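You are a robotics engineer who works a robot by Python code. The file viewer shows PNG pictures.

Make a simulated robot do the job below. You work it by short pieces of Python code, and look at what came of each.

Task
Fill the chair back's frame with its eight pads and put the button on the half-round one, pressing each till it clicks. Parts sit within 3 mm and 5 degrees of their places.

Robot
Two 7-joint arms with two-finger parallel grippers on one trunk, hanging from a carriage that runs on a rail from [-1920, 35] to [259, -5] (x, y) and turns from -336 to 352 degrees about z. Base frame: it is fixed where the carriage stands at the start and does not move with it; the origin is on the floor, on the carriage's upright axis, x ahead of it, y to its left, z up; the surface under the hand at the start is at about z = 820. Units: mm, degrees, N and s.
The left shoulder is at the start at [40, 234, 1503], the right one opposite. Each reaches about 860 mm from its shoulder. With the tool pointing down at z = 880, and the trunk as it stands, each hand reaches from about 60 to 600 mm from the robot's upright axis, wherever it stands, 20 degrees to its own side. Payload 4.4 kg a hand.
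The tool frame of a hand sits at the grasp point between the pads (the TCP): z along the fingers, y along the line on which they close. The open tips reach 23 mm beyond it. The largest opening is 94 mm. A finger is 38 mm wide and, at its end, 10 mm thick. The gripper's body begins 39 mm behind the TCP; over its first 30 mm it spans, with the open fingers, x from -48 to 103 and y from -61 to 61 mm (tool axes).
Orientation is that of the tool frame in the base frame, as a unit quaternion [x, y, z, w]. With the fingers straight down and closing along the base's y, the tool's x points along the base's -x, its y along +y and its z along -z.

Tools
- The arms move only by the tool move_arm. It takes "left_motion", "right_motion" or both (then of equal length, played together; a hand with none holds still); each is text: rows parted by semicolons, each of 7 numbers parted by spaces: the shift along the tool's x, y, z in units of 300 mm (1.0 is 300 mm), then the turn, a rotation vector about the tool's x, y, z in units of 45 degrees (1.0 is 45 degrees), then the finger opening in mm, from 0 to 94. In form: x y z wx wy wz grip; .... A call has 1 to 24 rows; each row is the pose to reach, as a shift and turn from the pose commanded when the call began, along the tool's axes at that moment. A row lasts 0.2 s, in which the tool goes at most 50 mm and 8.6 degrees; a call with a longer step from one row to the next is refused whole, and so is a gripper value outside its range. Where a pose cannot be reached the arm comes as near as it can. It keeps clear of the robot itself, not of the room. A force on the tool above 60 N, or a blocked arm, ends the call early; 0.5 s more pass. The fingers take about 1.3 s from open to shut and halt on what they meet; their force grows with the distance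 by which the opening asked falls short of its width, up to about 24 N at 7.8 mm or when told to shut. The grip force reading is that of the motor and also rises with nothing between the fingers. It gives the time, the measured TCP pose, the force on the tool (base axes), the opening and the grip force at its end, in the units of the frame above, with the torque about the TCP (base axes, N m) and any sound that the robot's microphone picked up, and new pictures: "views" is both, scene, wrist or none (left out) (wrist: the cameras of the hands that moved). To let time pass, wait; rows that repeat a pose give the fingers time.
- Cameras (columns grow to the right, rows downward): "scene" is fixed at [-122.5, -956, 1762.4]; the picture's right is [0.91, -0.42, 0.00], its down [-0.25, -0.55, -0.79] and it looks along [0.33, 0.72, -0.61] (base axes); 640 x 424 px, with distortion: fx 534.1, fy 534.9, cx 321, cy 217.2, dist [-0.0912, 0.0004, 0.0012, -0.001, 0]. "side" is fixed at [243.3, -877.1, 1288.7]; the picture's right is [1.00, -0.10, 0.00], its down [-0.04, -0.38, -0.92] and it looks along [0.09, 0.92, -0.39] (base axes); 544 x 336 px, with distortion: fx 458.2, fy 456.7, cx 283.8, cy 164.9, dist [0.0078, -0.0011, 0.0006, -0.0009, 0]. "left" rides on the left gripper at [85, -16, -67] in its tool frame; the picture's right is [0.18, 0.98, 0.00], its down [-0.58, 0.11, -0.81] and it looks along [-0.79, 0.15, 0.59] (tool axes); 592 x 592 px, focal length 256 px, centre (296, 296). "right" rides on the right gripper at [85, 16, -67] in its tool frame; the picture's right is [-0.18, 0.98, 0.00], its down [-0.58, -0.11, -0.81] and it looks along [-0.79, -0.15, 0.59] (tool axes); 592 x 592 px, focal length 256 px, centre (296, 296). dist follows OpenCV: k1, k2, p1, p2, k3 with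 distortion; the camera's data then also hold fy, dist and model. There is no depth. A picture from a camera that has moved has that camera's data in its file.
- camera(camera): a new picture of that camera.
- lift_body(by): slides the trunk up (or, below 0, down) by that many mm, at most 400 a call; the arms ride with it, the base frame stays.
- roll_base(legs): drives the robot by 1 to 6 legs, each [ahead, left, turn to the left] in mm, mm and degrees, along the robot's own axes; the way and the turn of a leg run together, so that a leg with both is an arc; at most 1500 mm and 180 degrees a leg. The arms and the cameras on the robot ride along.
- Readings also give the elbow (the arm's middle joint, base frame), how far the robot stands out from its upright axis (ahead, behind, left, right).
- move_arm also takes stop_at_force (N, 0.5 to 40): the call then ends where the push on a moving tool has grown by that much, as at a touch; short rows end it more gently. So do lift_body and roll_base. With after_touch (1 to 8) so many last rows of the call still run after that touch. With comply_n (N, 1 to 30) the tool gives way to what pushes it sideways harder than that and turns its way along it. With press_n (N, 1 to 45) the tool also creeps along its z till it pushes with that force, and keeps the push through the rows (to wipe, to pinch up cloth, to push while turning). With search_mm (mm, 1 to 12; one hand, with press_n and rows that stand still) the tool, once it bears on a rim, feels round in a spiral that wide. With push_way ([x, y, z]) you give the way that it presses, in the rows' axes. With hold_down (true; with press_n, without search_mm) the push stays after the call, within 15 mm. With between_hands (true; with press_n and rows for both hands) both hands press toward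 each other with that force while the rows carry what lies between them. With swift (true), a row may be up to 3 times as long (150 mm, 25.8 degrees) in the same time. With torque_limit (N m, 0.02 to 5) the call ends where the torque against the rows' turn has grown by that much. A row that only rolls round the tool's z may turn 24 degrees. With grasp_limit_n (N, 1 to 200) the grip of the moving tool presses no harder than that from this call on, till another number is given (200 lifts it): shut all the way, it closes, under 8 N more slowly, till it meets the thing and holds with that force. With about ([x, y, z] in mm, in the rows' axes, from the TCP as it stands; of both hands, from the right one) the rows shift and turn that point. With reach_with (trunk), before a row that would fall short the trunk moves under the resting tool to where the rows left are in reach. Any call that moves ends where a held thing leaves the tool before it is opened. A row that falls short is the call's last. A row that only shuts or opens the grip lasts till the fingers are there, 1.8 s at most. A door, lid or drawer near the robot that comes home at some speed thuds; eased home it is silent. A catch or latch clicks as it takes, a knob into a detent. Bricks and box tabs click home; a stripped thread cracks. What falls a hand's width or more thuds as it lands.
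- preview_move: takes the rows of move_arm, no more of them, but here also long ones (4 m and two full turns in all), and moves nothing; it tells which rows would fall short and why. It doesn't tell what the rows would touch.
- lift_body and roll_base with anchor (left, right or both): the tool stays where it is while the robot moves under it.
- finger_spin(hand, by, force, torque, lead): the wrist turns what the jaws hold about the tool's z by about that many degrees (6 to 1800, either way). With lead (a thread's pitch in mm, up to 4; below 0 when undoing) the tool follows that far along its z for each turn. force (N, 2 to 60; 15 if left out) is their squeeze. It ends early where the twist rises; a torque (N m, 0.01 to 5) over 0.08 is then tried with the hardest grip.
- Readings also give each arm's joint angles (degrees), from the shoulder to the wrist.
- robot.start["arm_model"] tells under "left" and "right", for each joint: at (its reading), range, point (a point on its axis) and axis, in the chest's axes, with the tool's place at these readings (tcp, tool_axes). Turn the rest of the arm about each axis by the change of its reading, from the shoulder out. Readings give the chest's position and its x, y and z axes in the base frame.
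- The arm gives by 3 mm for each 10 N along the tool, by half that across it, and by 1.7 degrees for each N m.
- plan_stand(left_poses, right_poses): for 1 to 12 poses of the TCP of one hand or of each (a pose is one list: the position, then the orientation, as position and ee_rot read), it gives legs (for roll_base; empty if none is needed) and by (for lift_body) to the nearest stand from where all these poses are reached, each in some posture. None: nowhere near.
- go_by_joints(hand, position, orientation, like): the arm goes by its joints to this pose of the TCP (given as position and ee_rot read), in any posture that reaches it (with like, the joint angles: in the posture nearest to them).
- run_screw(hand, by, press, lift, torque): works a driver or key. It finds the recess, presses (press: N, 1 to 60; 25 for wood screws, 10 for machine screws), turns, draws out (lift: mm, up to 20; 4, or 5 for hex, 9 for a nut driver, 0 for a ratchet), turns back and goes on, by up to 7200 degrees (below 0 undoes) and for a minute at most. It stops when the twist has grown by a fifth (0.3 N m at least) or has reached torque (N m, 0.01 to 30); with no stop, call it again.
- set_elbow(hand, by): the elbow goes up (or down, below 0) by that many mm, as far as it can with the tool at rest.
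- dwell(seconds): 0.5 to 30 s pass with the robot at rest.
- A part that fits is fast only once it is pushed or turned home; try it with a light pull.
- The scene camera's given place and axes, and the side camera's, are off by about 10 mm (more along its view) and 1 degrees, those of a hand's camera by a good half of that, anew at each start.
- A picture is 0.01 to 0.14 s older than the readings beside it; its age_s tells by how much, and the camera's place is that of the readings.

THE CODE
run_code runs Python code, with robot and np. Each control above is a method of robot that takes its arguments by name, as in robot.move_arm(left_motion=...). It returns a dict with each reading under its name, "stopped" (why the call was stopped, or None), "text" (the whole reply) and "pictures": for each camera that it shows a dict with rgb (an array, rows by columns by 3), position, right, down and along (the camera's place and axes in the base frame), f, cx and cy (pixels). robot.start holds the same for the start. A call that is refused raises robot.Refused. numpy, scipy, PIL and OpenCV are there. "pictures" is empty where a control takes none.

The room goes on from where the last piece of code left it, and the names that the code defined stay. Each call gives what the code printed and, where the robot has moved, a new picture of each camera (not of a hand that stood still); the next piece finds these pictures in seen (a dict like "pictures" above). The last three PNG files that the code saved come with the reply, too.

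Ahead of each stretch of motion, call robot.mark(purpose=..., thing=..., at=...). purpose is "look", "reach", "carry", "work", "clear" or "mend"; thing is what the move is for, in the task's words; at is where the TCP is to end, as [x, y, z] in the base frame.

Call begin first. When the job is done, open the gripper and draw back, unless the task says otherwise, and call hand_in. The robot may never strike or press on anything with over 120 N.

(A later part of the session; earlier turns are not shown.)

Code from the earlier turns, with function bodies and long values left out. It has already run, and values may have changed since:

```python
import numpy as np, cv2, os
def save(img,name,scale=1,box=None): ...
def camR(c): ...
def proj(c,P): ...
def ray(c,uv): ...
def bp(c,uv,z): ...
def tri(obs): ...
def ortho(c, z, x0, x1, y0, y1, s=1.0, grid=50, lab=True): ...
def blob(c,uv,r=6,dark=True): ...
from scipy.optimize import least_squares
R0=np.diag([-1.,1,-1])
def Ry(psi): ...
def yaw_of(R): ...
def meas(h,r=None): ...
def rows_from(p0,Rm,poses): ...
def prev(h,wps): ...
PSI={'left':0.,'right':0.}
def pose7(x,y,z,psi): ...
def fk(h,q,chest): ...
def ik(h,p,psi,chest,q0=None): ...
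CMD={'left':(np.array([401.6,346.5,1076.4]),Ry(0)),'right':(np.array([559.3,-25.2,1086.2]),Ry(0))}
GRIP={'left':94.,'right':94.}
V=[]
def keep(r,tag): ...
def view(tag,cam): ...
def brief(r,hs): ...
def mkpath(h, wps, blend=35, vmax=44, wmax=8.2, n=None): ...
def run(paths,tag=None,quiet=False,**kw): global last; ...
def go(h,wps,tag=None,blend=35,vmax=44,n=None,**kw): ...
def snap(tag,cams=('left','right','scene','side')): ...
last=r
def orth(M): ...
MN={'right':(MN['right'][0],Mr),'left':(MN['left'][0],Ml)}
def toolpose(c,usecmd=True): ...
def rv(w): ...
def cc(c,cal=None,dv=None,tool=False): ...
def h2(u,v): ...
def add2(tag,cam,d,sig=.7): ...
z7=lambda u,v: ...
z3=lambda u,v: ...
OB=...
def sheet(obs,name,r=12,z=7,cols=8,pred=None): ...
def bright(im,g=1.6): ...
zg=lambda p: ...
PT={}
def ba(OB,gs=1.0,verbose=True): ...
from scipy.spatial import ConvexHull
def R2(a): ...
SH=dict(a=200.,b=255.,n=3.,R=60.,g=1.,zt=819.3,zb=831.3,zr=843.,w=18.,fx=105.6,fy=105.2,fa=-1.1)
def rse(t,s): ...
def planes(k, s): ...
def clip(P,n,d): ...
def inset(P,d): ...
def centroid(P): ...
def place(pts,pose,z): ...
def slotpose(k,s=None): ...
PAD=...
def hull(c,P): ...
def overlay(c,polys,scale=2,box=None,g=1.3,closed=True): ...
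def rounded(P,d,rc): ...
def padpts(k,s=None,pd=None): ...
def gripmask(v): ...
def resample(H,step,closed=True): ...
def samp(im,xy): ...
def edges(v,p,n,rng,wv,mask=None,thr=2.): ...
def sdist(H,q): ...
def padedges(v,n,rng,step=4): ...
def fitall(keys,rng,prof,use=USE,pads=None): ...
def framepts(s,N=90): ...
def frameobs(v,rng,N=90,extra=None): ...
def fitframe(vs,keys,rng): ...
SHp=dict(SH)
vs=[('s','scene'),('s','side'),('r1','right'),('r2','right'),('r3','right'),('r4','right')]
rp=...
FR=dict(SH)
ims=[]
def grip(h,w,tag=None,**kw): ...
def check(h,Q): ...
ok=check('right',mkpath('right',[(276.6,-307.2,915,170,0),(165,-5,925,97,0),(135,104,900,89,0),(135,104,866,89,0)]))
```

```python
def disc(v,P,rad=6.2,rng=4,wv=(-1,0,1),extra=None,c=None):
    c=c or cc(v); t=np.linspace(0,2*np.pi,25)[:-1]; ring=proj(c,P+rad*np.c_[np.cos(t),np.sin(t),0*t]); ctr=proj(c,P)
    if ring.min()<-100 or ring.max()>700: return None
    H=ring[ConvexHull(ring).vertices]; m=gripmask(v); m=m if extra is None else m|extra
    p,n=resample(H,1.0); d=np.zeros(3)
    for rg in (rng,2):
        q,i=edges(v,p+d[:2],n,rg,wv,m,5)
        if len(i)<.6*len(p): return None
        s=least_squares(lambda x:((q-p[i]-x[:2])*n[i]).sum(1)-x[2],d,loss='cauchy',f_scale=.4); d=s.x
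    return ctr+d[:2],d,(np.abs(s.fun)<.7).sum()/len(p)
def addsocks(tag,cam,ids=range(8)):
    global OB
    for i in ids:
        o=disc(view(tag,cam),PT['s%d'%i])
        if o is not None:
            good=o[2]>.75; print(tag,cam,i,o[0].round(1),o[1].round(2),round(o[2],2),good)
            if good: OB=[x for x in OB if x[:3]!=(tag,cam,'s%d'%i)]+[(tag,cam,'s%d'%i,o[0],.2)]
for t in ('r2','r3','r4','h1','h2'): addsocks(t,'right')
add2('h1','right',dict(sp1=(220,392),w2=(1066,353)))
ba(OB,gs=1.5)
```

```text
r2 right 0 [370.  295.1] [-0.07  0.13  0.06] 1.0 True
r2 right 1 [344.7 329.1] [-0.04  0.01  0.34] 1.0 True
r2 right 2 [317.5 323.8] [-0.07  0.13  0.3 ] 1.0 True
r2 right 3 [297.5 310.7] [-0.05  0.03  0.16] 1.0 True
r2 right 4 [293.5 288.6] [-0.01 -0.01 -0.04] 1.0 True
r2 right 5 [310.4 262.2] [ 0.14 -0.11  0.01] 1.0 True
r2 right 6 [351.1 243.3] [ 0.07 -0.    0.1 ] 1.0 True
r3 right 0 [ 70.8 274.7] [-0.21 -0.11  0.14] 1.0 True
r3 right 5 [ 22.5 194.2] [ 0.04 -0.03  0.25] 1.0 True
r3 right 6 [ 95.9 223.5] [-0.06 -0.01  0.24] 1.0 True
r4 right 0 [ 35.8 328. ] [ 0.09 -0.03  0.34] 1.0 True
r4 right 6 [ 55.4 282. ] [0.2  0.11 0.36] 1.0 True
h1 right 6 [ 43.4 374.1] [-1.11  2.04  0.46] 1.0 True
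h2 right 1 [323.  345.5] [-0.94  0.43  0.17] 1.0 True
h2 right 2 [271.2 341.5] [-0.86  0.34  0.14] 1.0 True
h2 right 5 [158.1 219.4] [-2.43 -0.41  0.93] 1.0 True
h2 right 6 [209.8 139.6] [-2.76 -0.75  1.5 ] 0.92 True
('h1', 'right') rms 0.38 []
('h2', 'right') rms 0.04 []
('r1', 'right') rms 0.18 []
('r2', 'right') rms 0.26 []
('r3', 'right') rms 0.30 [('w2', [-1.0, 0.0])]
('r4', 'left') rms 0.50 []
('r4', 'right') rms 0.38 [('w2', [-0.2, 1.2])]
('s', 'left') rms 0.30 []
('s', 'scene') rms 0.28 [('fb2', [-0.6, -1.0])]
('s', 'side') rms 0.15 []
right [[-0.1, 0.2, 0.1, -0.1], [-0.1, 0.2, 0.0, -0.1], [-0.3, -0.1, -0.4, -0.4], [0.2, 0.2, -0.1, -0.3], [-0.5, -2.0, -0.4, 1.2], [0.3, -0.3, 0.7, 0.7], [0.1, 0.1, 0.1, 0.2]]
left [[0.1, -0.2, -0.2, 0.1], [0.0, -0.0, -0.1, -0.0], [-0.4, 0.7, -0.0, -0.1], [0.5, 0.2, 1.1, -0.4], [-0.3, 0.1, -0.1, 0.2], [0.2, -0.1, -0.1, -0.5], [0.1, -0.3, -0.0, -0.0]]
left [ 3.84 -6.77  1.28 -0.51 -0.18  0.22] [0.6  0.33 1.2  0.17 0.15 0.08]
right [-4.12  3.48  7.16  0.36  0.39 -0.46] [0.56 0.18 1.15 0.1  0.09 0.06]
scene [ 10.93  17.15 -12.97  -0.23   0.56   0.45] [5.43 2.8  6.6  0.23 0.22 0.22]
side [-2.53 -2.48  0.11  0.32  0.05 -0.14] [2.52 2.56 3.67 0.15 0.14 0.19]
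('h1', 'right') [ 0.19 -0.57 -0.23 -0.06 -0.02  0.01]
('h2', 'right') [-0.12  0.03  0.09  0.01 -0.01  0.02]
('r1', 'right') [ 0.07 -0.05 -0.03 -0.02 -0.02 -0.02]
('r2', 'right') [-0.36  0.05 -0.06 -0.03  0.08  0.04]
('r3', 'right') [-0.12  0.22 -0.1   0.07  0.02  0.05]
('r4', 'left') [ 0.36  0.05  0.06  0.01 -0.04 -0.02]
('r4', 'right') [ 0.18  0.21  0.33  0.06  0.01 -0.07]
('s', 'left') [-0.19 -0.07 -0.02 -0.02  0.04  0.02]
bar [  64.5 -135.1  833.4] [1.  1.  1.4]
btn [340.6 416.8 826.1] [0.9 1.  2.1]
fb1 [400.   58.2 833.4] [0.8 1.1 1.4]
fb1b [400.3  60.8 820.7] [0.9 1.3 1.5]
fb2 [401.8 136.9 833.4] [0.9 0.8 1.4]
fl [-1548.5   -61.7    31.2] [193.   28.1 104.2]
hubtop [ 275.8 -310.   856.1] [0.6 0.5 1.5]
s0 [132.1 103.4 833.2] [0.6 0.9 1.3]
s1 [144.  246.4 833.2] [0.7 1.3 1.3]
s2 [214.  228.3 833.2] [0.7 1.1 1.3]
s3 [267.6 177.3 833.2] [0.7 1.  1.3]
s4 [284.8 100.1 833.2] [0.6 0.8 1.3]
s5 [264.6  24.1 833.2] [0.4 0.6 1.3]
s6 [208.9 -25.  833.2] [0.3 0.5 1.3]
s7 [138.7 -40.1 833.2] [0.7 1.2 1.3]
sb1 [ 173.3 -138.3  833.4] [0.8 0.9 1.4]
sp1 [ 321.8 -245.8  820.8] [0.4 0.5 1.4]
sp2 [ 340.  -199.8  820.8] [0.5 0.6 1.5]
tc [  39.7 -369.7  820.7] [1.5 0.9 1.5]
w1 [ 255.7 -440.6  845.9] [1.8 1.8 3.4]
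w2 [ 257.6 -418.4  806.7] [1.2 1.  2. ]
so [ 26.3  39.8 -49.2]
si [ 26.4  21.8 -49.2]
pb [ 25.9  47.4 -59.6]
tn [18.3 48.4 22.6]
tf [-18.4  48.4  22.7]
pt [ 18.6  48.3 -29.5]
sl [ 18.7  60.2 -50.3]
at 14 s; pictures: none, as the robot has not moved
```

```python
def refit_frame(vs,keys=['a','b','n','fx','fy','fa','zr']):
    sv={k:SH[k] for k in 'abn'}; SH.update({k:FR[k] for k in 'abn'})
    for rng in (4,2): rp=fitframe(vs,keys,rng)
    rp(); FR.update(SH); SH.update(sv); print({k:round(float(v),2) for k,v in FR.items()})
SH.update(zt=820.7,zb=832.7,zr=844.5)
_gm=gripmask
def gripmask(v):
    m=_gm(v)
    if 'xm' in v: m=m|v['xm']
    return m
def Lcam(v):
    c=cc(v,tool=True); o=dict(c)
    for k in('position','right','down','along'): o[k]=R0@c[k]
    return o
def heldpts(P,x):   # x: origin dx,dy,dz, yaw, then pitch, roll about the TCP
    return place(P,np.r_[x[:2],x[3]],x[2])@rv([x[5],x[4],0]).T
def fitheld(vs,k,x0,sig=(3,3,1,3,.7,.7),wv=None,rngs=(6,3,2)):
    P=padpts(k); x=np.array(x0,float)
    for rng in rngs:
        E=[(Lcam(v),edges(v,*resample(hull(Lcam(v),heldpts(P,x)),4),rng,wv,_gm(v))[0]) for v in vs]
        def f(x): return np.r_[np.concatenate([sdist(hull(c,heldpts(P,x)),q) for c,q in E])/2.5,(x-x0)/sig]
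        s=least_squares(f,x,loss='soft_l1',f_scale=.5); x=s.x
    print('held',x.round(2),'n',len(s.fun),'rms',(s.fun[:-6].std()*2.5).round(2)); return x
xh=fitheld([view('h1','right')],0,[0,27.9,-36.3,-90,0,0],wv=[1,0,-.8])
c=Lcam(view('h2','right')); print('top socket in hand',bp(c,h2(590,582),-0.8))
v=view('h2','right'); v['xm']=cv2.dilate(cv2.fillConvexPoly(np.zeros((592,592),np.uint8),hull(c,heldpts(padpts(0),xh)).round().astype(np.int32),1),np.ones((9,9),np.uint8))
FVS=[('s','scene'),('s','side'),('r1','right'),('r2','right'),('r3','right'),('r4','right'),('h2','right')]
refit_frame(FVS)
c=Lcam(view('h1','right')); save(overlay(c,[hull(c,heldpts(padpts(0),xh))],4,(160,60,420,350)),'a.png')
c=cc(view('h2','right')); P,n=framepts(FR)
save(overlay(c,[proj(c,np.c_[P,np.full(len(P),SH[z])])[s_] for z in('zr','zb') for s_ in(slice(15,90),slice(90,None))],2.2,(0,0,592,400),1.2,False),'b.png')
```

```text
held [ -1.67  28.95 -36.53 -89.15  -0.89  -0.06] n 111 rms 0.64
top socket in hand [-0.43601737  3.54802446 -0.8       ]
('s', 'scene') zr 77 -0.27 0.23
('s', 'side') zr 38 -0.05 0.15
('s', 'side') zb 33 0.03 0.11
('s', 'side') zr 33 -0.58 0.2
('r1', 'right') zr 12 -0.56 0.29
('r1', 'right') zb 4 -0.15 0.21
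('r1', 'right') zr 2 -1.1 0.04
('r2', 'right') zr 30 0.19 0.3
('r2', 'right') zb 42 0.2 0.2
('r2', 'right') zr 45 -0.69 0.51
('r3', 'right') zr 18 0.34 0.33
('r3', 'right') zb 26 -0.18 0.4
('r3', 'right') zr 27 0.17 0.36
('r4', 'right') zr 10 0.22 0.31
('r4', 'right') zb 19 0.11 0.12
('r4', 'right') zr 18 0.25 0.11
('h2', 'right') zb 41 0.27 0.26
('h2', 'right') zr 28 0.98 0.47
{'a': 203.07, 'b': 257.76, 'n': 2.87, 'R': 55.78, 'g': 0.54, 'zt': 820.7, 'zb': 832.7, 'zr': 844.8, 'w': 18.0, 'fx': 105.51, 'fy': 103.66, 'fa': -1.34, 'rc': 3.72}
at 14 s; pictures: a.png, b.png
```

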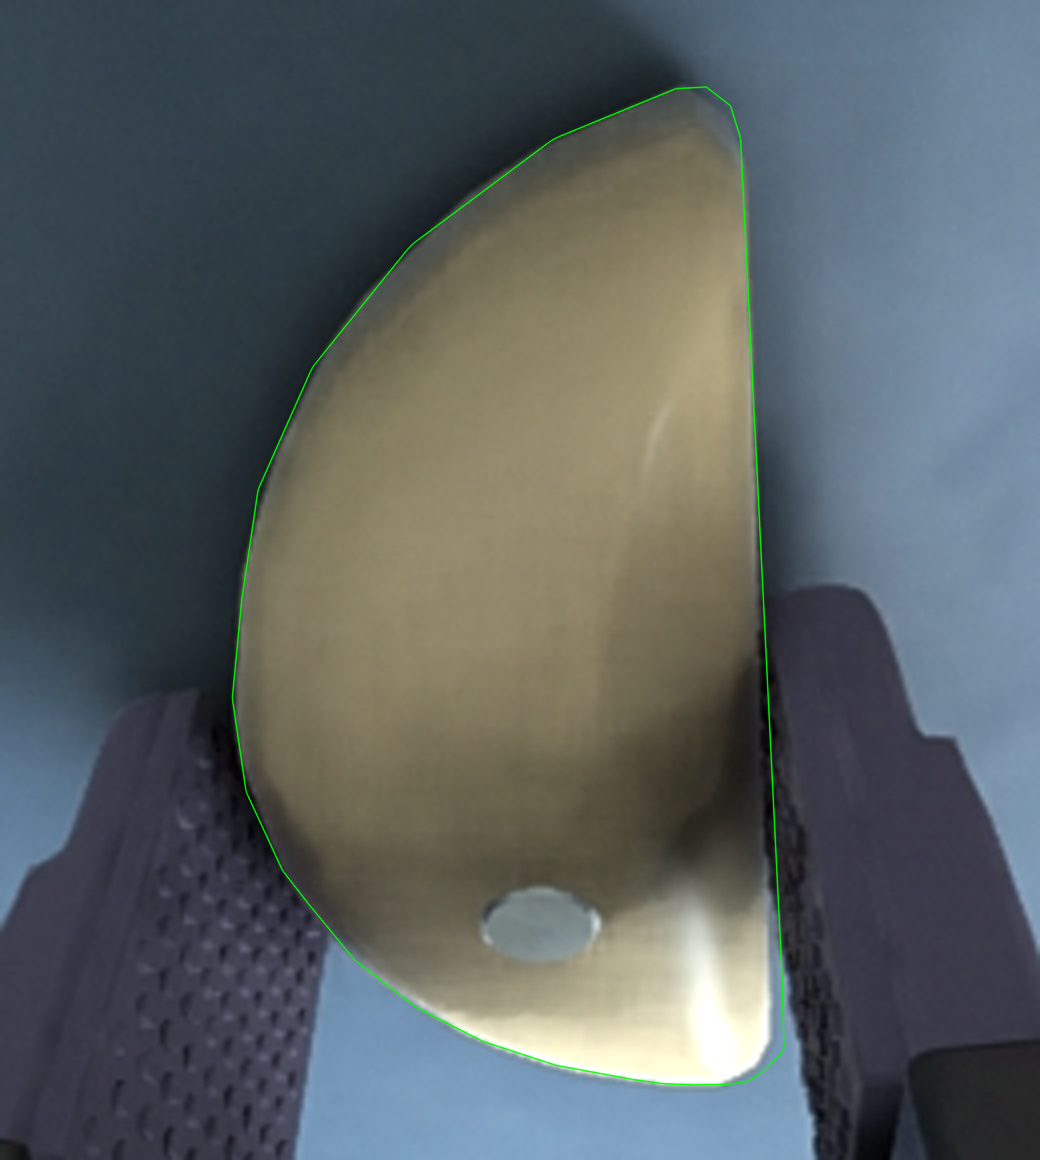

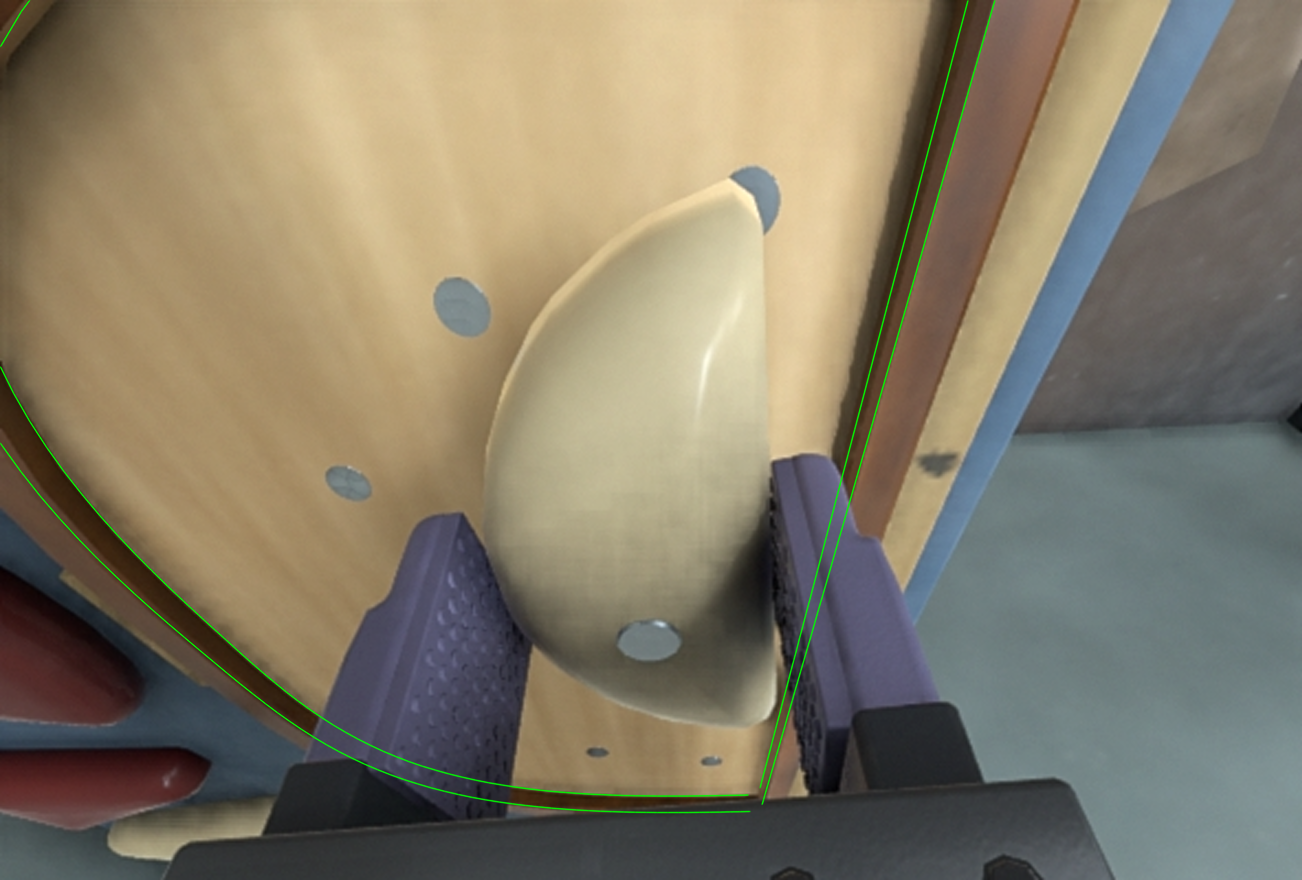

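```python
r=go('right',[(135.6,103.9,908,88.8,0),(135.6,103.9,886,88.8,0)],'h3',blend=20)
p,_=meas('right')
if np.abs(p-CMD['right'][0])[:2].max()<1.5:
    r=go('right',[(135.6,103.9,864,88.8,0)],'h4',vmax=3,stop_at_force=5)
    print(r['text'])
save(np.hstack([view('h3','right')['rgb'],V[-2]['rgb'] if V[-2]['cam']=='right' else view('h3','right')['rgb']]),'a.png',1.2)
```

```text
right pos [135.  104.1 885.6] yaw 88.9 tilt [ 0.16 -0.  ] cmd [135.6 103.9 886. ] F [-0.4, -0.8, -0.2] T [0.06, -0.02, 0.01] grip 55.0 24.1 q [10, 3, -85, 100, 10, -98, -3] elbow [ 109. -220. 1033.]
 t 15.0 stopped: None | right joints allow a turn about the tool's z of: [120.0, -220.0] | chest position: [-0.1, -0.2, 1403.5]
right pos [134.9 104.8 869.2] yaw 88.9 tilt [0.08 0.08] cmd [134.9 104.8 869.2] F [-0.2, 0.4, 0.9] T [0.05, 0.04, 0.01] grip 55.0 24.4 q [10, 3, -85, 97, 10, -95, -3] elbow [ 105. -221. 1031.]
 t 17.3 stopped: stopped in row 9 (right hand): the force on the tool changed by as much as was asked; the commanded pose now lies on the row's line, as far along as the tool got | right joints allow a turn about the tool's z of: [120.0, -220.0] | chest position: [-0.1, -0.1, 1403.4] | stopped in row 9 (right hand): the force on the tool changed by as much as was asked; the commanded pose now lies on the row's line, as far along as the tool got
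time_s: 17.3
left_position: [400.5, 346.4, 975.5]
left_ee_rot: [0.0, 1.0, -0.001, 0.0]
left_wrist_force: [-0.5, 0.9, 0.3]
left_ft_torque: [0.0, -0.02, 0.01]
left_grip_width: 94.0
left_grip_force: 0.1
left_joint angles: [13.1, 50.8, -33.5, 108.4, 49.0, -88.7, 35.1]
left_elbow: [120.5, 513.0, 1167.4]
right_position: [134.9, 104.8, 869.2]
right_ee_rot: [-0.7, 0.714, 0.0, 0.001]
right_wrist_force: [-0.2, 0.4, 0.9]
right_ft_torque: [0.05, 0.04, 0.01]
right_grip_width: 55.0
right_grip_force: 24.4
right_joint angles: [9.8, 2.8, -85.1, 96.9, 10.0, -94.8, -3.0]
right_elbow: [105.0, -221.0, 1030.9]
right joints allow a turn about the tool's z of: [120.0, -220.0]
trunk travel left (down, up): [-540.0, 230.0]
robot x, y, heading: [1.8, 1.2, -0.0]
stands out: [455.0, 94.0, 599.0, 299.0]
chest position: [-0.1, -0.1, 1403.4]
chest axes: [[1.0, 0.0, 0.0], [0.0, 1.0, 0.0], [0.0, 0.0, 1.0]]
stopped in row 9 (right hand): the force on the tool changed by as much as was asked; the commanded pose now lies on the row's line, as far along as the tool got
at 17 s; pictures: scene, right, side, a.png
```

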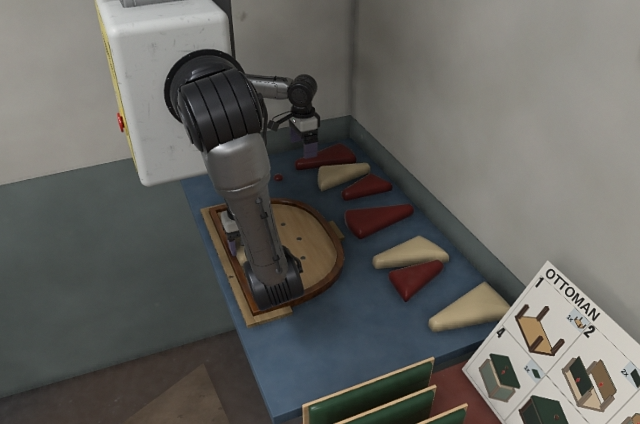

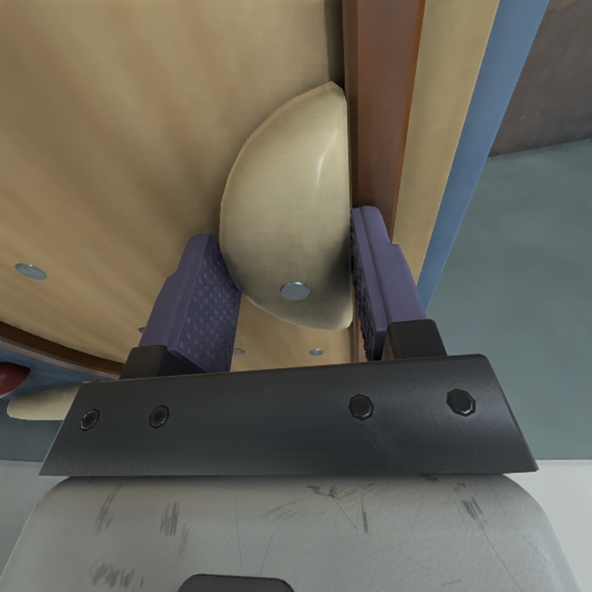

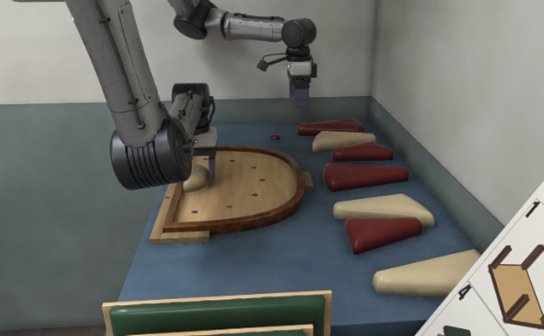

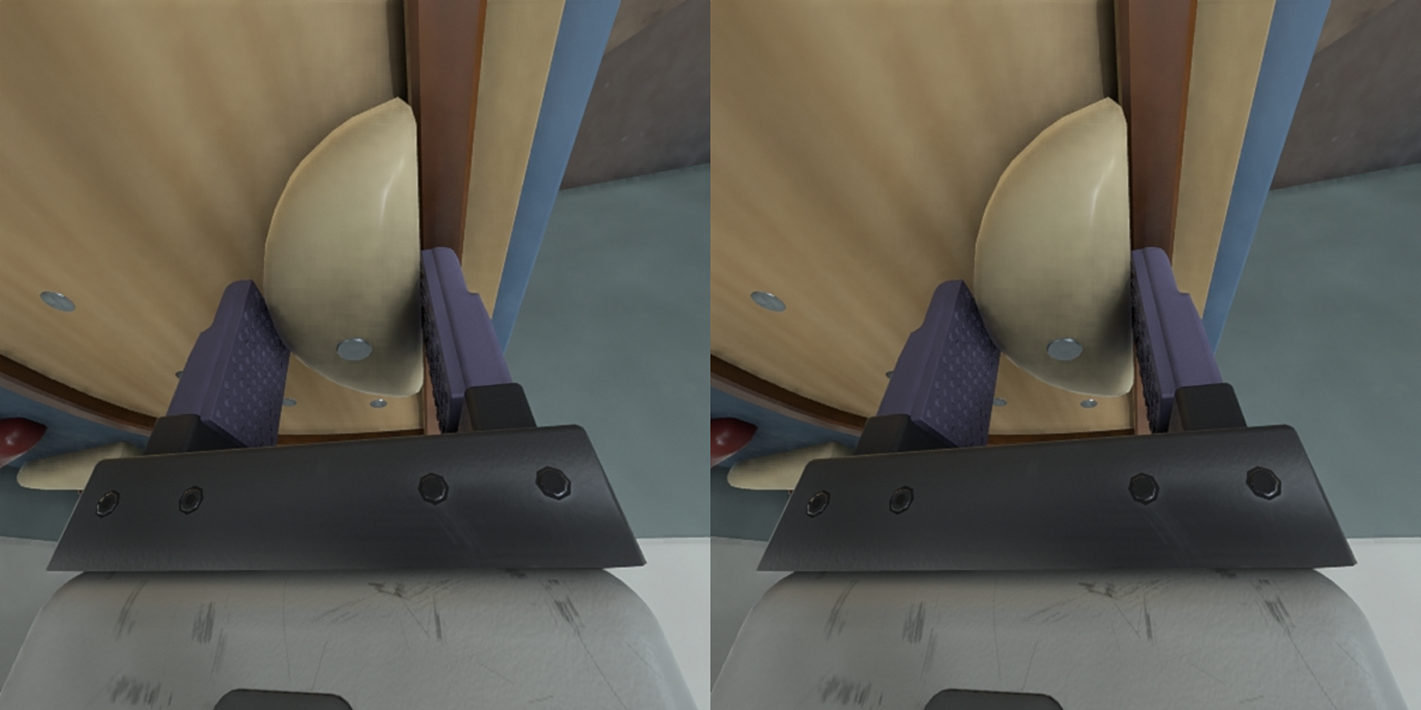

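```python
import re
def run(paths,tag=None,quiet=False,**kw):
    global last
    N=len(next(iter(paths.values()))); i=0
    while i<N:
        j=min(N,i+24)
        for h,Q in paths.items():
            while np.abs(Q[i:j,3]-PSI[h]).max()>178: j-=1
        args={h+'_motion':rows_from(*CMD[h],[(q[:3],Ry(q[3]),q[4]) for q in Q[i:j]]) for h,Q in paths.items()}
        r=robot.move_arm(**args,**kw,**({'views':'both'} if tag and j==N else {})); last=r
        for h,Q in paths.items():
            q=Q[j-1]
            if r['stopped']:
                p,R=meas(h,r); W=np.vstack([[*CMD[h][0],PSI[h],GRIP[h]],Q[i:j]])
                D=np.vstack([a+(b-a)*np.linspace(0,1,100)[:,None] for a,b in zip(W[:-1],W[1:])])
                q=D[np.linalg.norm(D[:,:3]-p,axis=1).argmin()]
            CMD[h]=(q[:3].copy(),Ry(q[3])); PSI[h]=q[3]; GRIP[h]=q[4]
        i=j
        if r['stopped']: break
    if tag: keep(r,tag)
    if not quiet: brief(r,paths.keys())
    return r
CMD['right']=(np.array([135.6,103.9,869.2]),Ry(88.8)); PSI['right']=88.8
def still(h,n): return {h:np.array([[*CMD[h][0],PSI[h],GRIP[h]]]*n)}
robot.mark(purpose='work',thing='half-round pad',at=[135.6,103.9,868])
r=run(still('right',5),'h5',press_n=22)
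```

```text
right pos [134.9 105.2 868.8] yaw 88.9 tilt [-0.08  0.08] cmd [135.6 103.9 869.2] F [-1.0, -4.1, 20.7] T [-0.09, 0.04, -0.01] grip 54.7 23.9 q [10, 3, -85, 97, 10, -95, -3] elbow [ 106. -221. 1031.]
 t 18.5 stopped: None | right joints allow a turn about the tool's z of: [120.0, -220.0] | chest position: [0.0, -0.5, 1403.5]
at 19 s; pictures: scene, side
```

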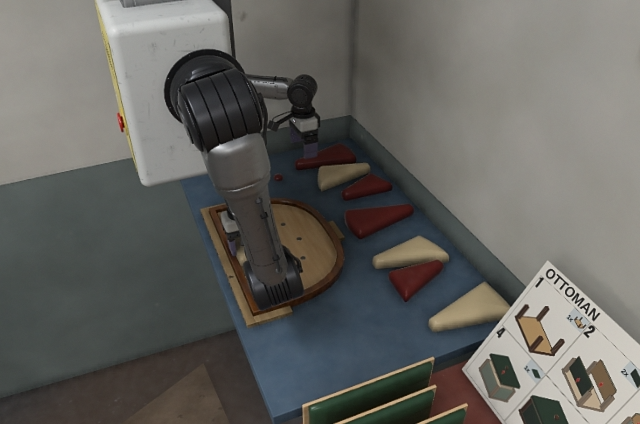

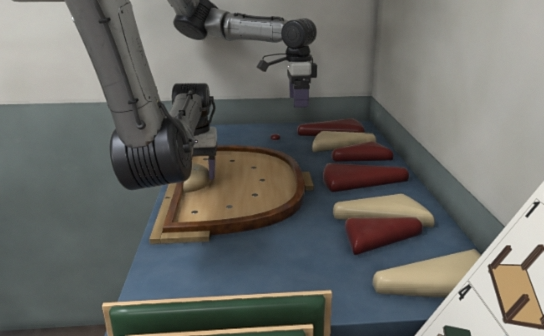

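```python
print(r['text']); print(r.keys())
snap('h5b',('right',))
save(np.hstack([view('h4','right')['rgb'][40:400,120:480],view('h5b','right')['rgb'][40:400,120:480]]),'a.png',2)
```

```text
time_s: 18.5
left_position: [401.8, 344.4, 975.8]
left_ee_rot: [0.0, 1.0, -0.001, 0.0]
left_wrist_force: [0.0, 0.9, -0.2]
left_mean force: [0.0, 0.2, -0.21]
left_ft_torque: [0.03, -0.02, -0.01]
left_grip_width: 94.0
left_grip_force: 0.0
left_joint angles: [13.0, 50.8, -33.5, 108.3, 49.0, -88.7, 35.1]
left_elbow: [120.5, 513.0, 1167.4]
right_position: [134.9, 105.2, 868.8]
right_ee_rot: [-0.7, 0.714, 0.001, 0.0]
right_wrist_force: [-1.0, -4.1, 20.7]
right_mean force: [-1.32, -4.05, 18.16]
right_ft_torque: [-0.09, 0.04, -0.01]
right_grip_width: 54.7
right_grip_force: 23.9
right_joint angles: [9.8, 2.6, -85.1, 96.6, 10.0, -94.7, -3.0]
right_elbow: [106.4, -220.7, 1030.7]
right joints allow a turn about the tool's z of: [120.0, -220.0]
trunk travel left (down, up): [-540.0, 230.0]
robot x, y, heading: [1.8, 1.2, -0.0]
stands out: [455.0, 94.0, 598.0, 299.0]
chest position: [0.0, -0.5, 1403.5]
chest axes: [[1.0, 0.0, 0.0001], [0.0, 1.0, -0.0004], [-0.0001, 0.0004, 1.0]]
dict_keys(['stopped', 'text', 'time_s', 'left_position', 'left_ee_rot', 'left_wrist_force', 'left_mean force', 'left_ft_torque', 'left_grip_width', 'left_grip_force', 'left_joint angles', 'left_elbow', 'right_position', 'right_ee_rot', 'right_wrist_force', 'right_mean force', 'right_ft_torque', 'right_grip_width', 'right_grip_force', 'right_joint angles', 'right_elbow', "right joints allow a turn about the tool's z of", 'trunk travel left (down, up)', 'robot x, y, heading', 'stands out', 'chest position', 'chest axes', 'pictures'])
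at 19 s; pictures: a.png
```

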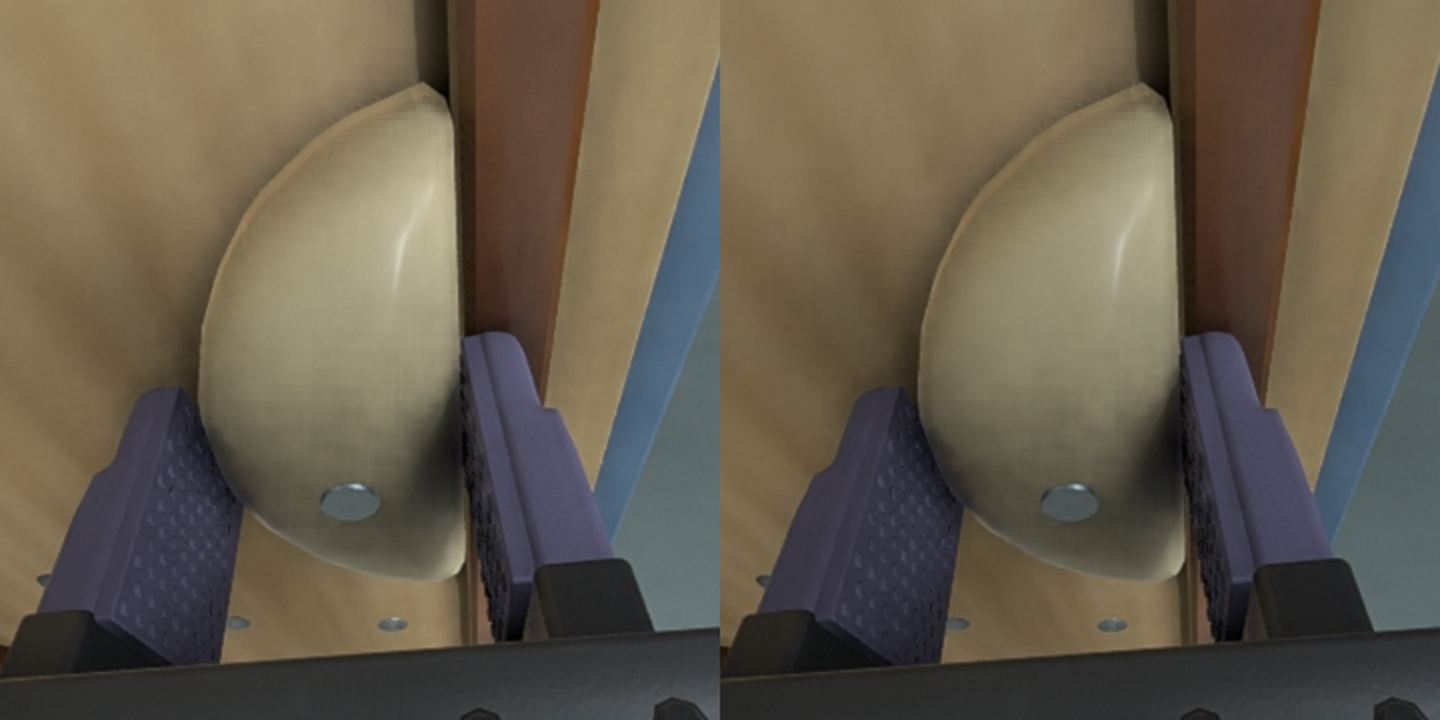

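```python
_disc=disc
def disc(v,P,rad=7.0,**k): return _disc(v,P,rad,**k)
for t in ('h3','h4','h5b'): addsocks(t,'right')
ba(OB,gs=1.5)
for t in ('h4','h5b'):
    c=cc(view(t,'right')); print(t,c['P'].round(2),bp(c,h2(590,582),868.2).round(2))
```

```text
h3 right 1 [315.  336.1] [ 0.34 -0.49 -0.04] 1.0 True
h3 right 4 [ 48.  251.1] [-0.48 -1.03  0.08] 0.99 True
h4 right 1 [315.9 352.1] [ 1.09  0.2  -0.01] 1.0 True
h4 right 4 [ 30.8 271.5] [ 0.65 -0.31  0.07] 1.0 True
h5b right 1 [315.7 352.4] [ 0.79  0.27 -0.  ] 1.0 True
h5b right 4 [ 29.6 271.7] [-0.28 -0.81  0.08] 1.0 True
('h1', 'right') rms 0.39 []
('h2', 'right') rms 0.05 []
('h3', 'right') rms 0.06 []
('h4', 'right') rms 0.03 []
('h5b', 'right') rms 0.07 []
('r1', 'right') rms 0.18 []
('r2', 'right') rms 0.26 []
('r3', 'right') rms 0.30 [('w2', [-1.0, -0.0])]
('r4', 'left') rms 0.44 []
('r4', 'right') rms 0.38 [('w2', [-0.2, 1.2])]
('s', 'left') rms 0.30 []
('s', 'scene') rms 0.28 [('fb2', [-0.6, -1.0])]
('s', 'side') rms 0.14 []
right [[-0.1, 0.2, 0.1, -0.1], [-0.1, 0.2, 0.1, -0.1], [-0.3, -0.0, -0.5, -0.4], [0.2, 0.1, -0.1, -0.3], [-0.6, -2.2, -0.5, 1.2], [0.3, -0.4, 0.7, 0.8], [0.0, 0.1, 0.1, 0.2]]
left [[0.1, -0.2, -0.2, 0.1], [0.1, -0.0, -0.1, -0.1], [-0.4, 0.7, -0.0, -0.1], [0.5, 0.3, 1.0, -0.3], [-0.3, 0.1, -0.1, 0.3], [0.2, -0.0, -0.2, -0.5], [0.0, -0.3, -0.0, -0.0]]
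left [ 3.85 -6.75  1.16 -0.56 -0.17  0.21] [0.57 0.33 1.19 0.16 0.15 0.08]
right [-4.07  3.4   7.1   0.35  0.35 -0.44] [0.52 0.17 1.15 0.08 0.08 0.06]
scene [ 11.63  16.54 -11.96  -0.2    0.61   0.45] [5.4  2.57 6.47 0.22 0.21 0.21]
side [-1.95 -2.97  0.44  0.33  0.1  -0.15] [2.47 2.47 3.63 0.15 0.13 0.19]
('h1', 'right') [ 0.18 -0.58 -0.24 -0.06 -0.02  0.01]
('h2', 'right') [-0.36 -0.04  0.08  0.02  0.02  0.04]
('h3', 'right') [-0.13  0.13  0.23  0.05  0.01  0.01]
('h4', 'right') [ 0.25 -0.17 -0.07 -0.02 -0.01 -0.04]
('h5b', 'right') [ 0.14  0.11 -0.13 -0.04 -0.03  0.02]
('r1', 'right') [ 0.05 -0.05 -0.03 -0.02 -0.01 -0.02]
('r2', 'right') [-0.37  0.06 -0.08 -0.03  0.09  0.04]
('r3', 'right') [-0.12  0.21 -0.09  0.08  0.02  0.05]
('r4', 'left') [ 0.31  0.05  0.06  0.01 -0.04 -0.02]
('r4', 'right') [ 0.19  0.2   0.33  0.07  0.02 -0.07]
('s', 'left') [-0.19 -0.06 -0.03 -0.02  0.04  0.02]
bar [  64.2 -135.3  833.4] [1.  1.  1.4]
btn [340.3 416.8 826.1] [0.8 0.9 2. ]
fb1 [399.8  58.2 833.4] [0.8 1.1 1.4]
fb1b [400.1  60.8 820.8] [0.9 1.3 1.5]
fb2 [401.4 136.9 833.4] [0.8 0.8 1.4]
fl [-1549.5   -63.3    30.9] [193.2  27.9 104.2]
hubtop [ 275.8 -310.   856. ] [0.6 0.5 1.5]
s0 [131.7 103.4 833.2] [0.5 0.8 1.2]
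s1 [143.3 246.7 833.2] [0.4 0.9 1.2]
s2 [213.5 228.4 833.2] [0.5 0.9 1.2]
s3 [267.2 177.3 833.2] [0.6 0.9 1.2]
s4 [284.4  99.8 833.2] [0.5 0.4 1.2]
s5 [264.3  24.2 833.2] [0.3 0.5 1.2]
s6 [208.7 -25.  833.2] [0.3 0.5 1.2]
s7 [138.4 -40.2 833.2] [0.7 1.1 1.2]
sb1 [ 173.1 -138.4  833.4] [0.8 0.9 1.4]
sp1 [ 321.8 -245.8  820.8] [0.4 0.5 1.4]
sp2 [ 339.9 -199.8  820.8] [0.5 0.6 1.5]
tc [  39.6 -369.9  820.7] [1.5 0.9 1.4]
w1 [ 255.8 -440.7  846. ] [1.8 1.8 3.4]
w2 [ 257.7 -418.5  806.7] [1.2 1.  2. ]
so [ 26.4  39.8 -49.2]
si [ 26.5  21.8 -49.3]
pb [ 25.9  47.4 -59.7]
tn [18.3 48.4 22.7]
tf [-18.4  48.4  22.7]
pt [ 18.6  48.3 -29.5]
sl [ 18.6  60.2 -50.4]
h4 [135.37 104.82 868.95] [131.82 104.44 868.2 ]
h5b [135.45 105.05 868.63] [131.81 104.25 868.2 ]
at 19 s; pictures: none, as the robot has not moved
```

```python
r=run(still('right',6),'h6',press_n=35)
print(r['right_mean force'],[k for k in r if not k.startswith(('left','right'))])
```

```text
right pos [135.8 105.4 865.7] yaw 89.0 tilt [-0.49  0.  ] cmd [135.6 103.9 869.2] F [-3.1, -5.3, 34.0] T [-0.19, 0.36, 0.06] grip 54.9 24.1 q [10, 2, -85, 96, 10, -94, -3] elbow [ 106. -221. 1031.]
 t 19.9 stopped: None | right joints allow a turn about the tool's z of: [120.0, -220.0] | chest position: [0.0, -0.5, 1403.6]
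[-1.92, -5.51, 32.21] ['stopped', 'text', 'time_s', 'trunk travel left (down, up)', 'robot x, y, heading', 'stands out', 'chest position', 'chest axes', 'pictures']
at 20 s; pictures: scene, side
```

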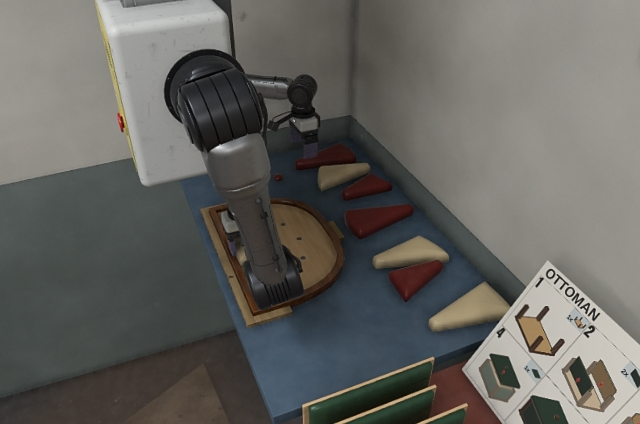

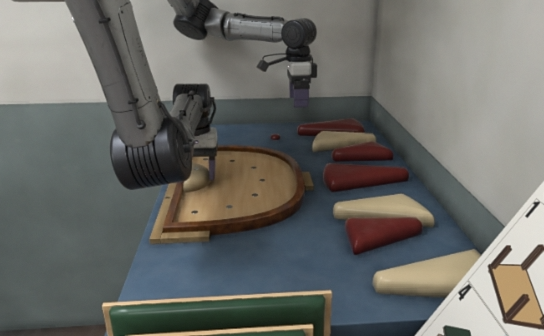

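```python
rr=robot.camera(camera='right'); print(rr['text'][:600]); keep(rr,'h6b')
c=view('h6b','right'); print(c['position']-c['tR']@MN['right'][0])
z0=float((c['position']-c['tR']@MN['right'][0])[2]); CMD['right']=(np.array([135.6,103.9,(z0+865.7)/2]),Ry(88.8))
z=CMD['right'][0][2]
r=run({'right':np.array([[135.6,103.9,z+d,88.8,0] for d in (1,2,3,3.5,3.5)])},'h7',stop_at_force=7)
print(r['text'][300:])
```

```text
taken
[136.56093772 106.71772896 867.05886448]
right pos [135.8 105.5 865.7] yaw 89.0 tilt [-0.41 -0.08] cmd [135.6 103.9 869.9] F [-2.9, -3.9, 25.3] T [-0.19, 0.29, 0.07] grip 54.9 24.4 q [10, 2, -85, 96, 10, -94, -3] elbow [ 107. -222. 1033.]
 t 21.1 stopped: None | right joints allow a turn about the tool's z of: [120.0, -220.0] | chest position: [-0.1, -0.3, 1403.5]

right_position: [135.8, 105.5, 865.7]
right_ee_rot: [-0.701, 0.713, 0.002, -0.003]
right_wrist_force: [-2.9, -3.9, 25.3]
right_ft_torque: [-0.19, 0.29, 0.07]
right_grip_width: 54.9
right_grip_force: 24.4
right_joint angles: [9.8, 2.5, -84.9, 96.2, 10.4, -94.5, -3.4]
right_elbow: [107.3, -222.2, 1033.1]
right joints allow a turn about the tool's z of: [120.0, -220.0]
trunk travel left (down, up): [-540.0, 230.0]
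robot x, y, heading: [1.8, 1.2, -0.0]
stands out: [455.0, 94.0, 598.0, 298.0]
chest position: [-0.1, -0.3, 1403.5]
chest axes: [[1.0, 0.0, 0.0], [0.0, 1.0, -0.0003], [0.0, 0.0003, 1.0]]
at 21 s; pictures: scene, side
```

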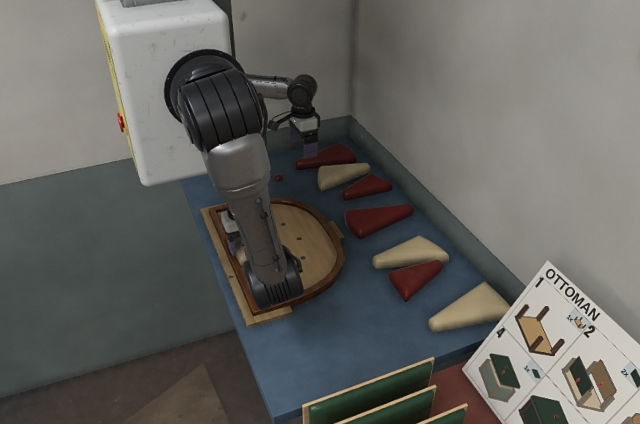

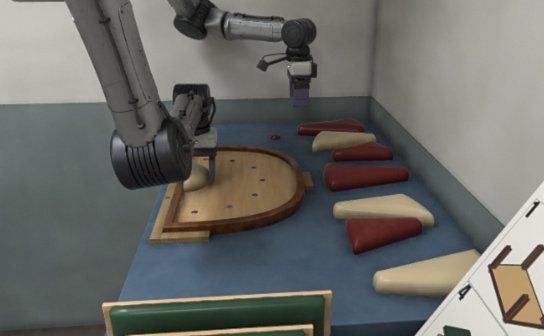

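```python
z=865.7-25.3*.34; CMD['right']=(np.array([135.6,103.9,z]),Ry(88.8))
r=run({'right':np.array([[135.6,103.9,z+d,88.8,0] for d in (4,8,10,11,11)])},'h8')
```

```text
right pos [136.3 105.3 868. ] yaw 88.7 tilt [ 0.08 -0.08] cmd [135.6 103.9 868.1] F [0.9, 0.3, -0.4] T [0.0, 0.03, -0.01] grip 54.9 23.9 q [10, 3, -85, 97, 10, -95, -3] elbow [ 106. -218. 1036.]
 t 22.2 stopped: None | right joints allow a turn about the tool's z of: [120.0, -220.0] | chest position: [-0.1, -0.1, 1403.4]
at 22 s; pictures: scene, side
```

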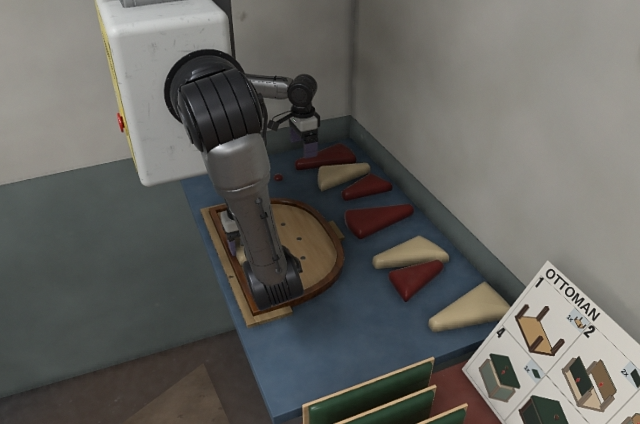

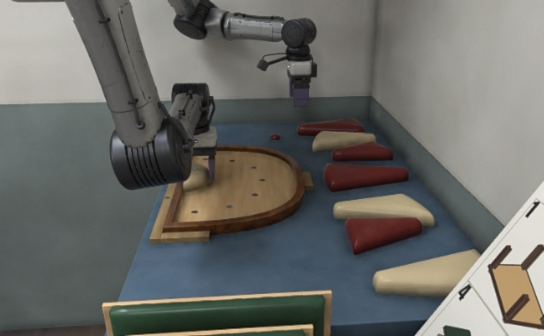

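```python
snap('h8b',('right',))
save(np.hstack([view(t,'right')['rgb'][40:400,180:440] for t in('h5b','h6b','h8b')]),'a.png',2)
for t in ('h1','h2','h4','h5b','h6b','h8b'):
    v=view(t,'right'); c=Lcam(v); xm=v.pop('xm',None)
    o=_disc(v,np.array([-.4,3.5,0.5]),5.5,8,c=c)
    if xm is not None: v['xm']=xm
    print(t,o)
for t in ('h6b','h8b'): addsocks(t,'right')
```

```text
h1 (array([294.38803654, 290.89818178]), array([-0.27587605, -2.45786519,  1.10927455]), np.float64(1.0))
h2 (array([294.63714304, 290.95710143]), array([-0.02676955, -2.39894554,  1.10813103]), np.float64(1.0))
h4 (array([294.61067564, 290.80510012]), array([-0.05323695, -2.55094684,  1.0944293 ]), np.float64(1.0))
h5b (array([294.59266554, 291.04465091]), array([-0.07124706, -2.31139606,  1.12962816]), np.float64(1.0))
h6b (array([294.82041718, 293.49735411]), array([0.15650459, 0.14130714, 1.22792004]), np.float64(1.0))
h8b (array([294.89422353, 293.61554406]), array([0.23031093, 0.25949709, 1.22057197]), np.float64(1.0))
h6b right 1 [315.2 353.8] [-0.51 -0.67 -0.02] 0.97 True
h6b right 4 [ 24.4 274.3] [ 0.55 -0.6   0.04] 1.0 True
h8b right 1 [315.7 352.2] [-0.58 -0.35 -0.06] 1.0 True
h8b right 4 [ 29.2 270.9] [ 0.35 -0.21 -0.02] 1.0 True
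at 22 s; pictures: a.png
```

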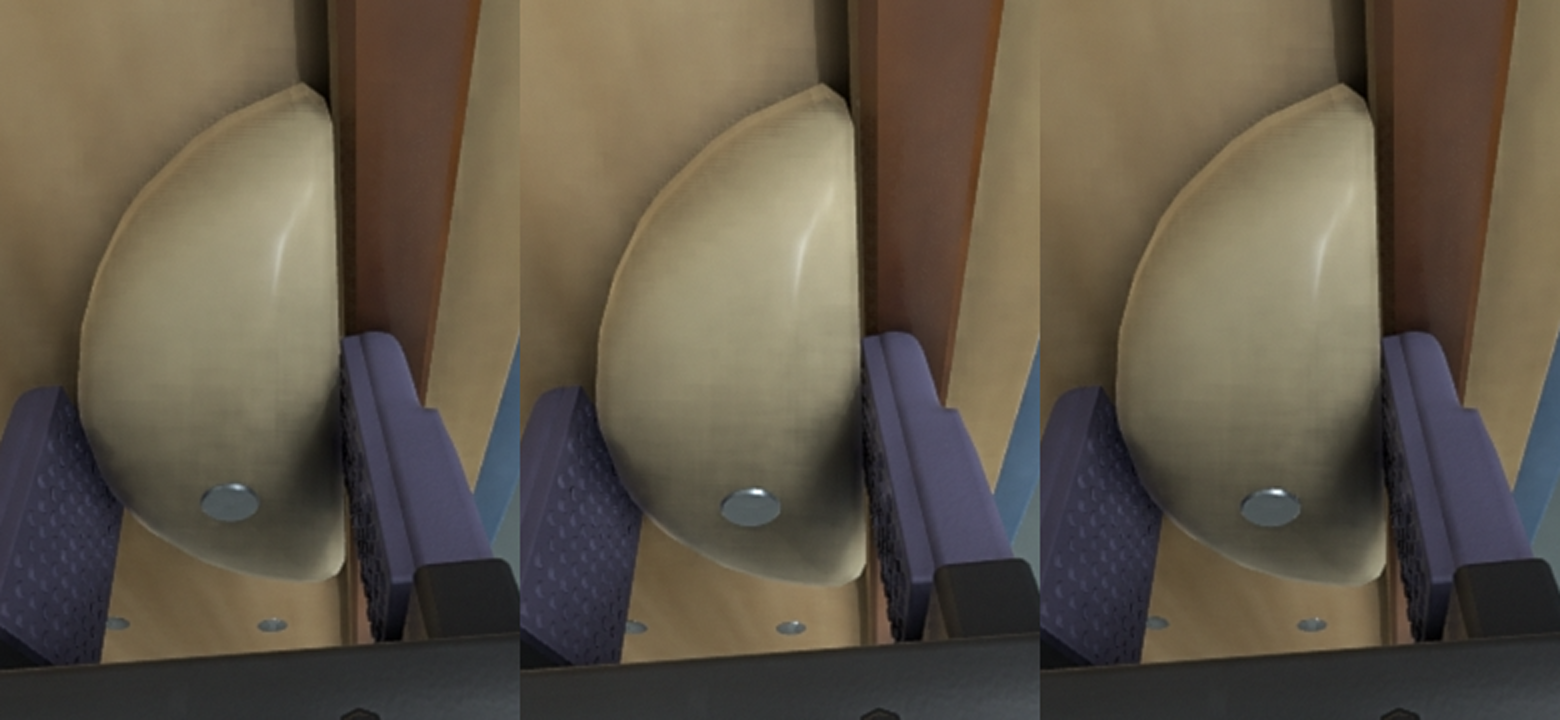

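```python
CMD['right']=(np.array([136.0,105.0,868.7]),Ry(88.8))
robot.mark(purpose='work',thing='half-round pad',at=[131.7,103.4,891])
r=run({'right':np.array([[135.3,103.8,868.3,88.8,0],[135.3,103.8,867.5,88.8,0],[135.3,103.8,867.5,88.8,66]])})
r=run({'right':np.array([[135.3,103.8,882,88.8,66],[133,103.5,897,88.8,60],[131.7,103.4,898,88.8,40],[131.7,103.4,898,88.8,0]])},'h9')
r=run({'right':np.array([[131.7,103.4,z,88.8,0] for z in (894,891,888,885)])},'h10',stop_at_force=6)
save(view('h9','right')['rgb'],'a.png',1.5)
```

```text
right pos [134.4 103.5 867.7] yaw 88.7 tilt [-0.08 -0.24] cmd [135.3 103.8 867.5] F [0.8, 0.4, -0.1] T [-0.01, 0.02, 0.01] grip 66.0 0.0 q [10, 3, -85, 97, 10, -95, -3] elbow [ 104. -222. 1034.]
 t 23.4 stopped: None | right joints allow a turn about the tool's z of: [120.0, -220.0] | chest position: [-0.1, -0.2, 1403.5] | heard: snap
right pos [131.5 102.8 896.6] yaw 88.9 tilt [0.   0.16] cmd [131.7 103.4 898. ] F [0.5, -0.3, -0.6] T [0.0, 0.0, -0.02] grip 0.0 19.1 q [10, 3, -85, 102, 10, -100, -2] elbow [ 107. -224. 1032.]
 t 24.9 stopped: None | right joints allow a turn about the tool's z of: [120.0, -230.0] | chest position: [-0.1, -0.1, 1403.5]
right pos [130.4 102.7 889.7] yaw 88.9 tilt [0.   0.16] cmd [131.7 103.4 889.7] F [-0.7, 0.8, 0.0] T [0.02, 0.03, 0.04] grip 0.0 19.4 q [10, 3, -85, 101, 10, -99, -3] elbow [ 105. -224. 1035.]
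 t 26.3 stopped: stopped in row 4 (right hand): the force on the tool changed by as much as was asked; the commanded pose now lies on the row's line, as far along as the tool got | right joints allow a turn about the tool's z of: [120.0, -230.0] | chest position: [-0.1, -0.1, 1403.4] | stopped in row 4 (right hand): the force on the tool changed by as much as was asked; the commanded pose now lies on the row's line, as far along as the tool got
at 26 s; pictures: scene, right, side, a.png
```

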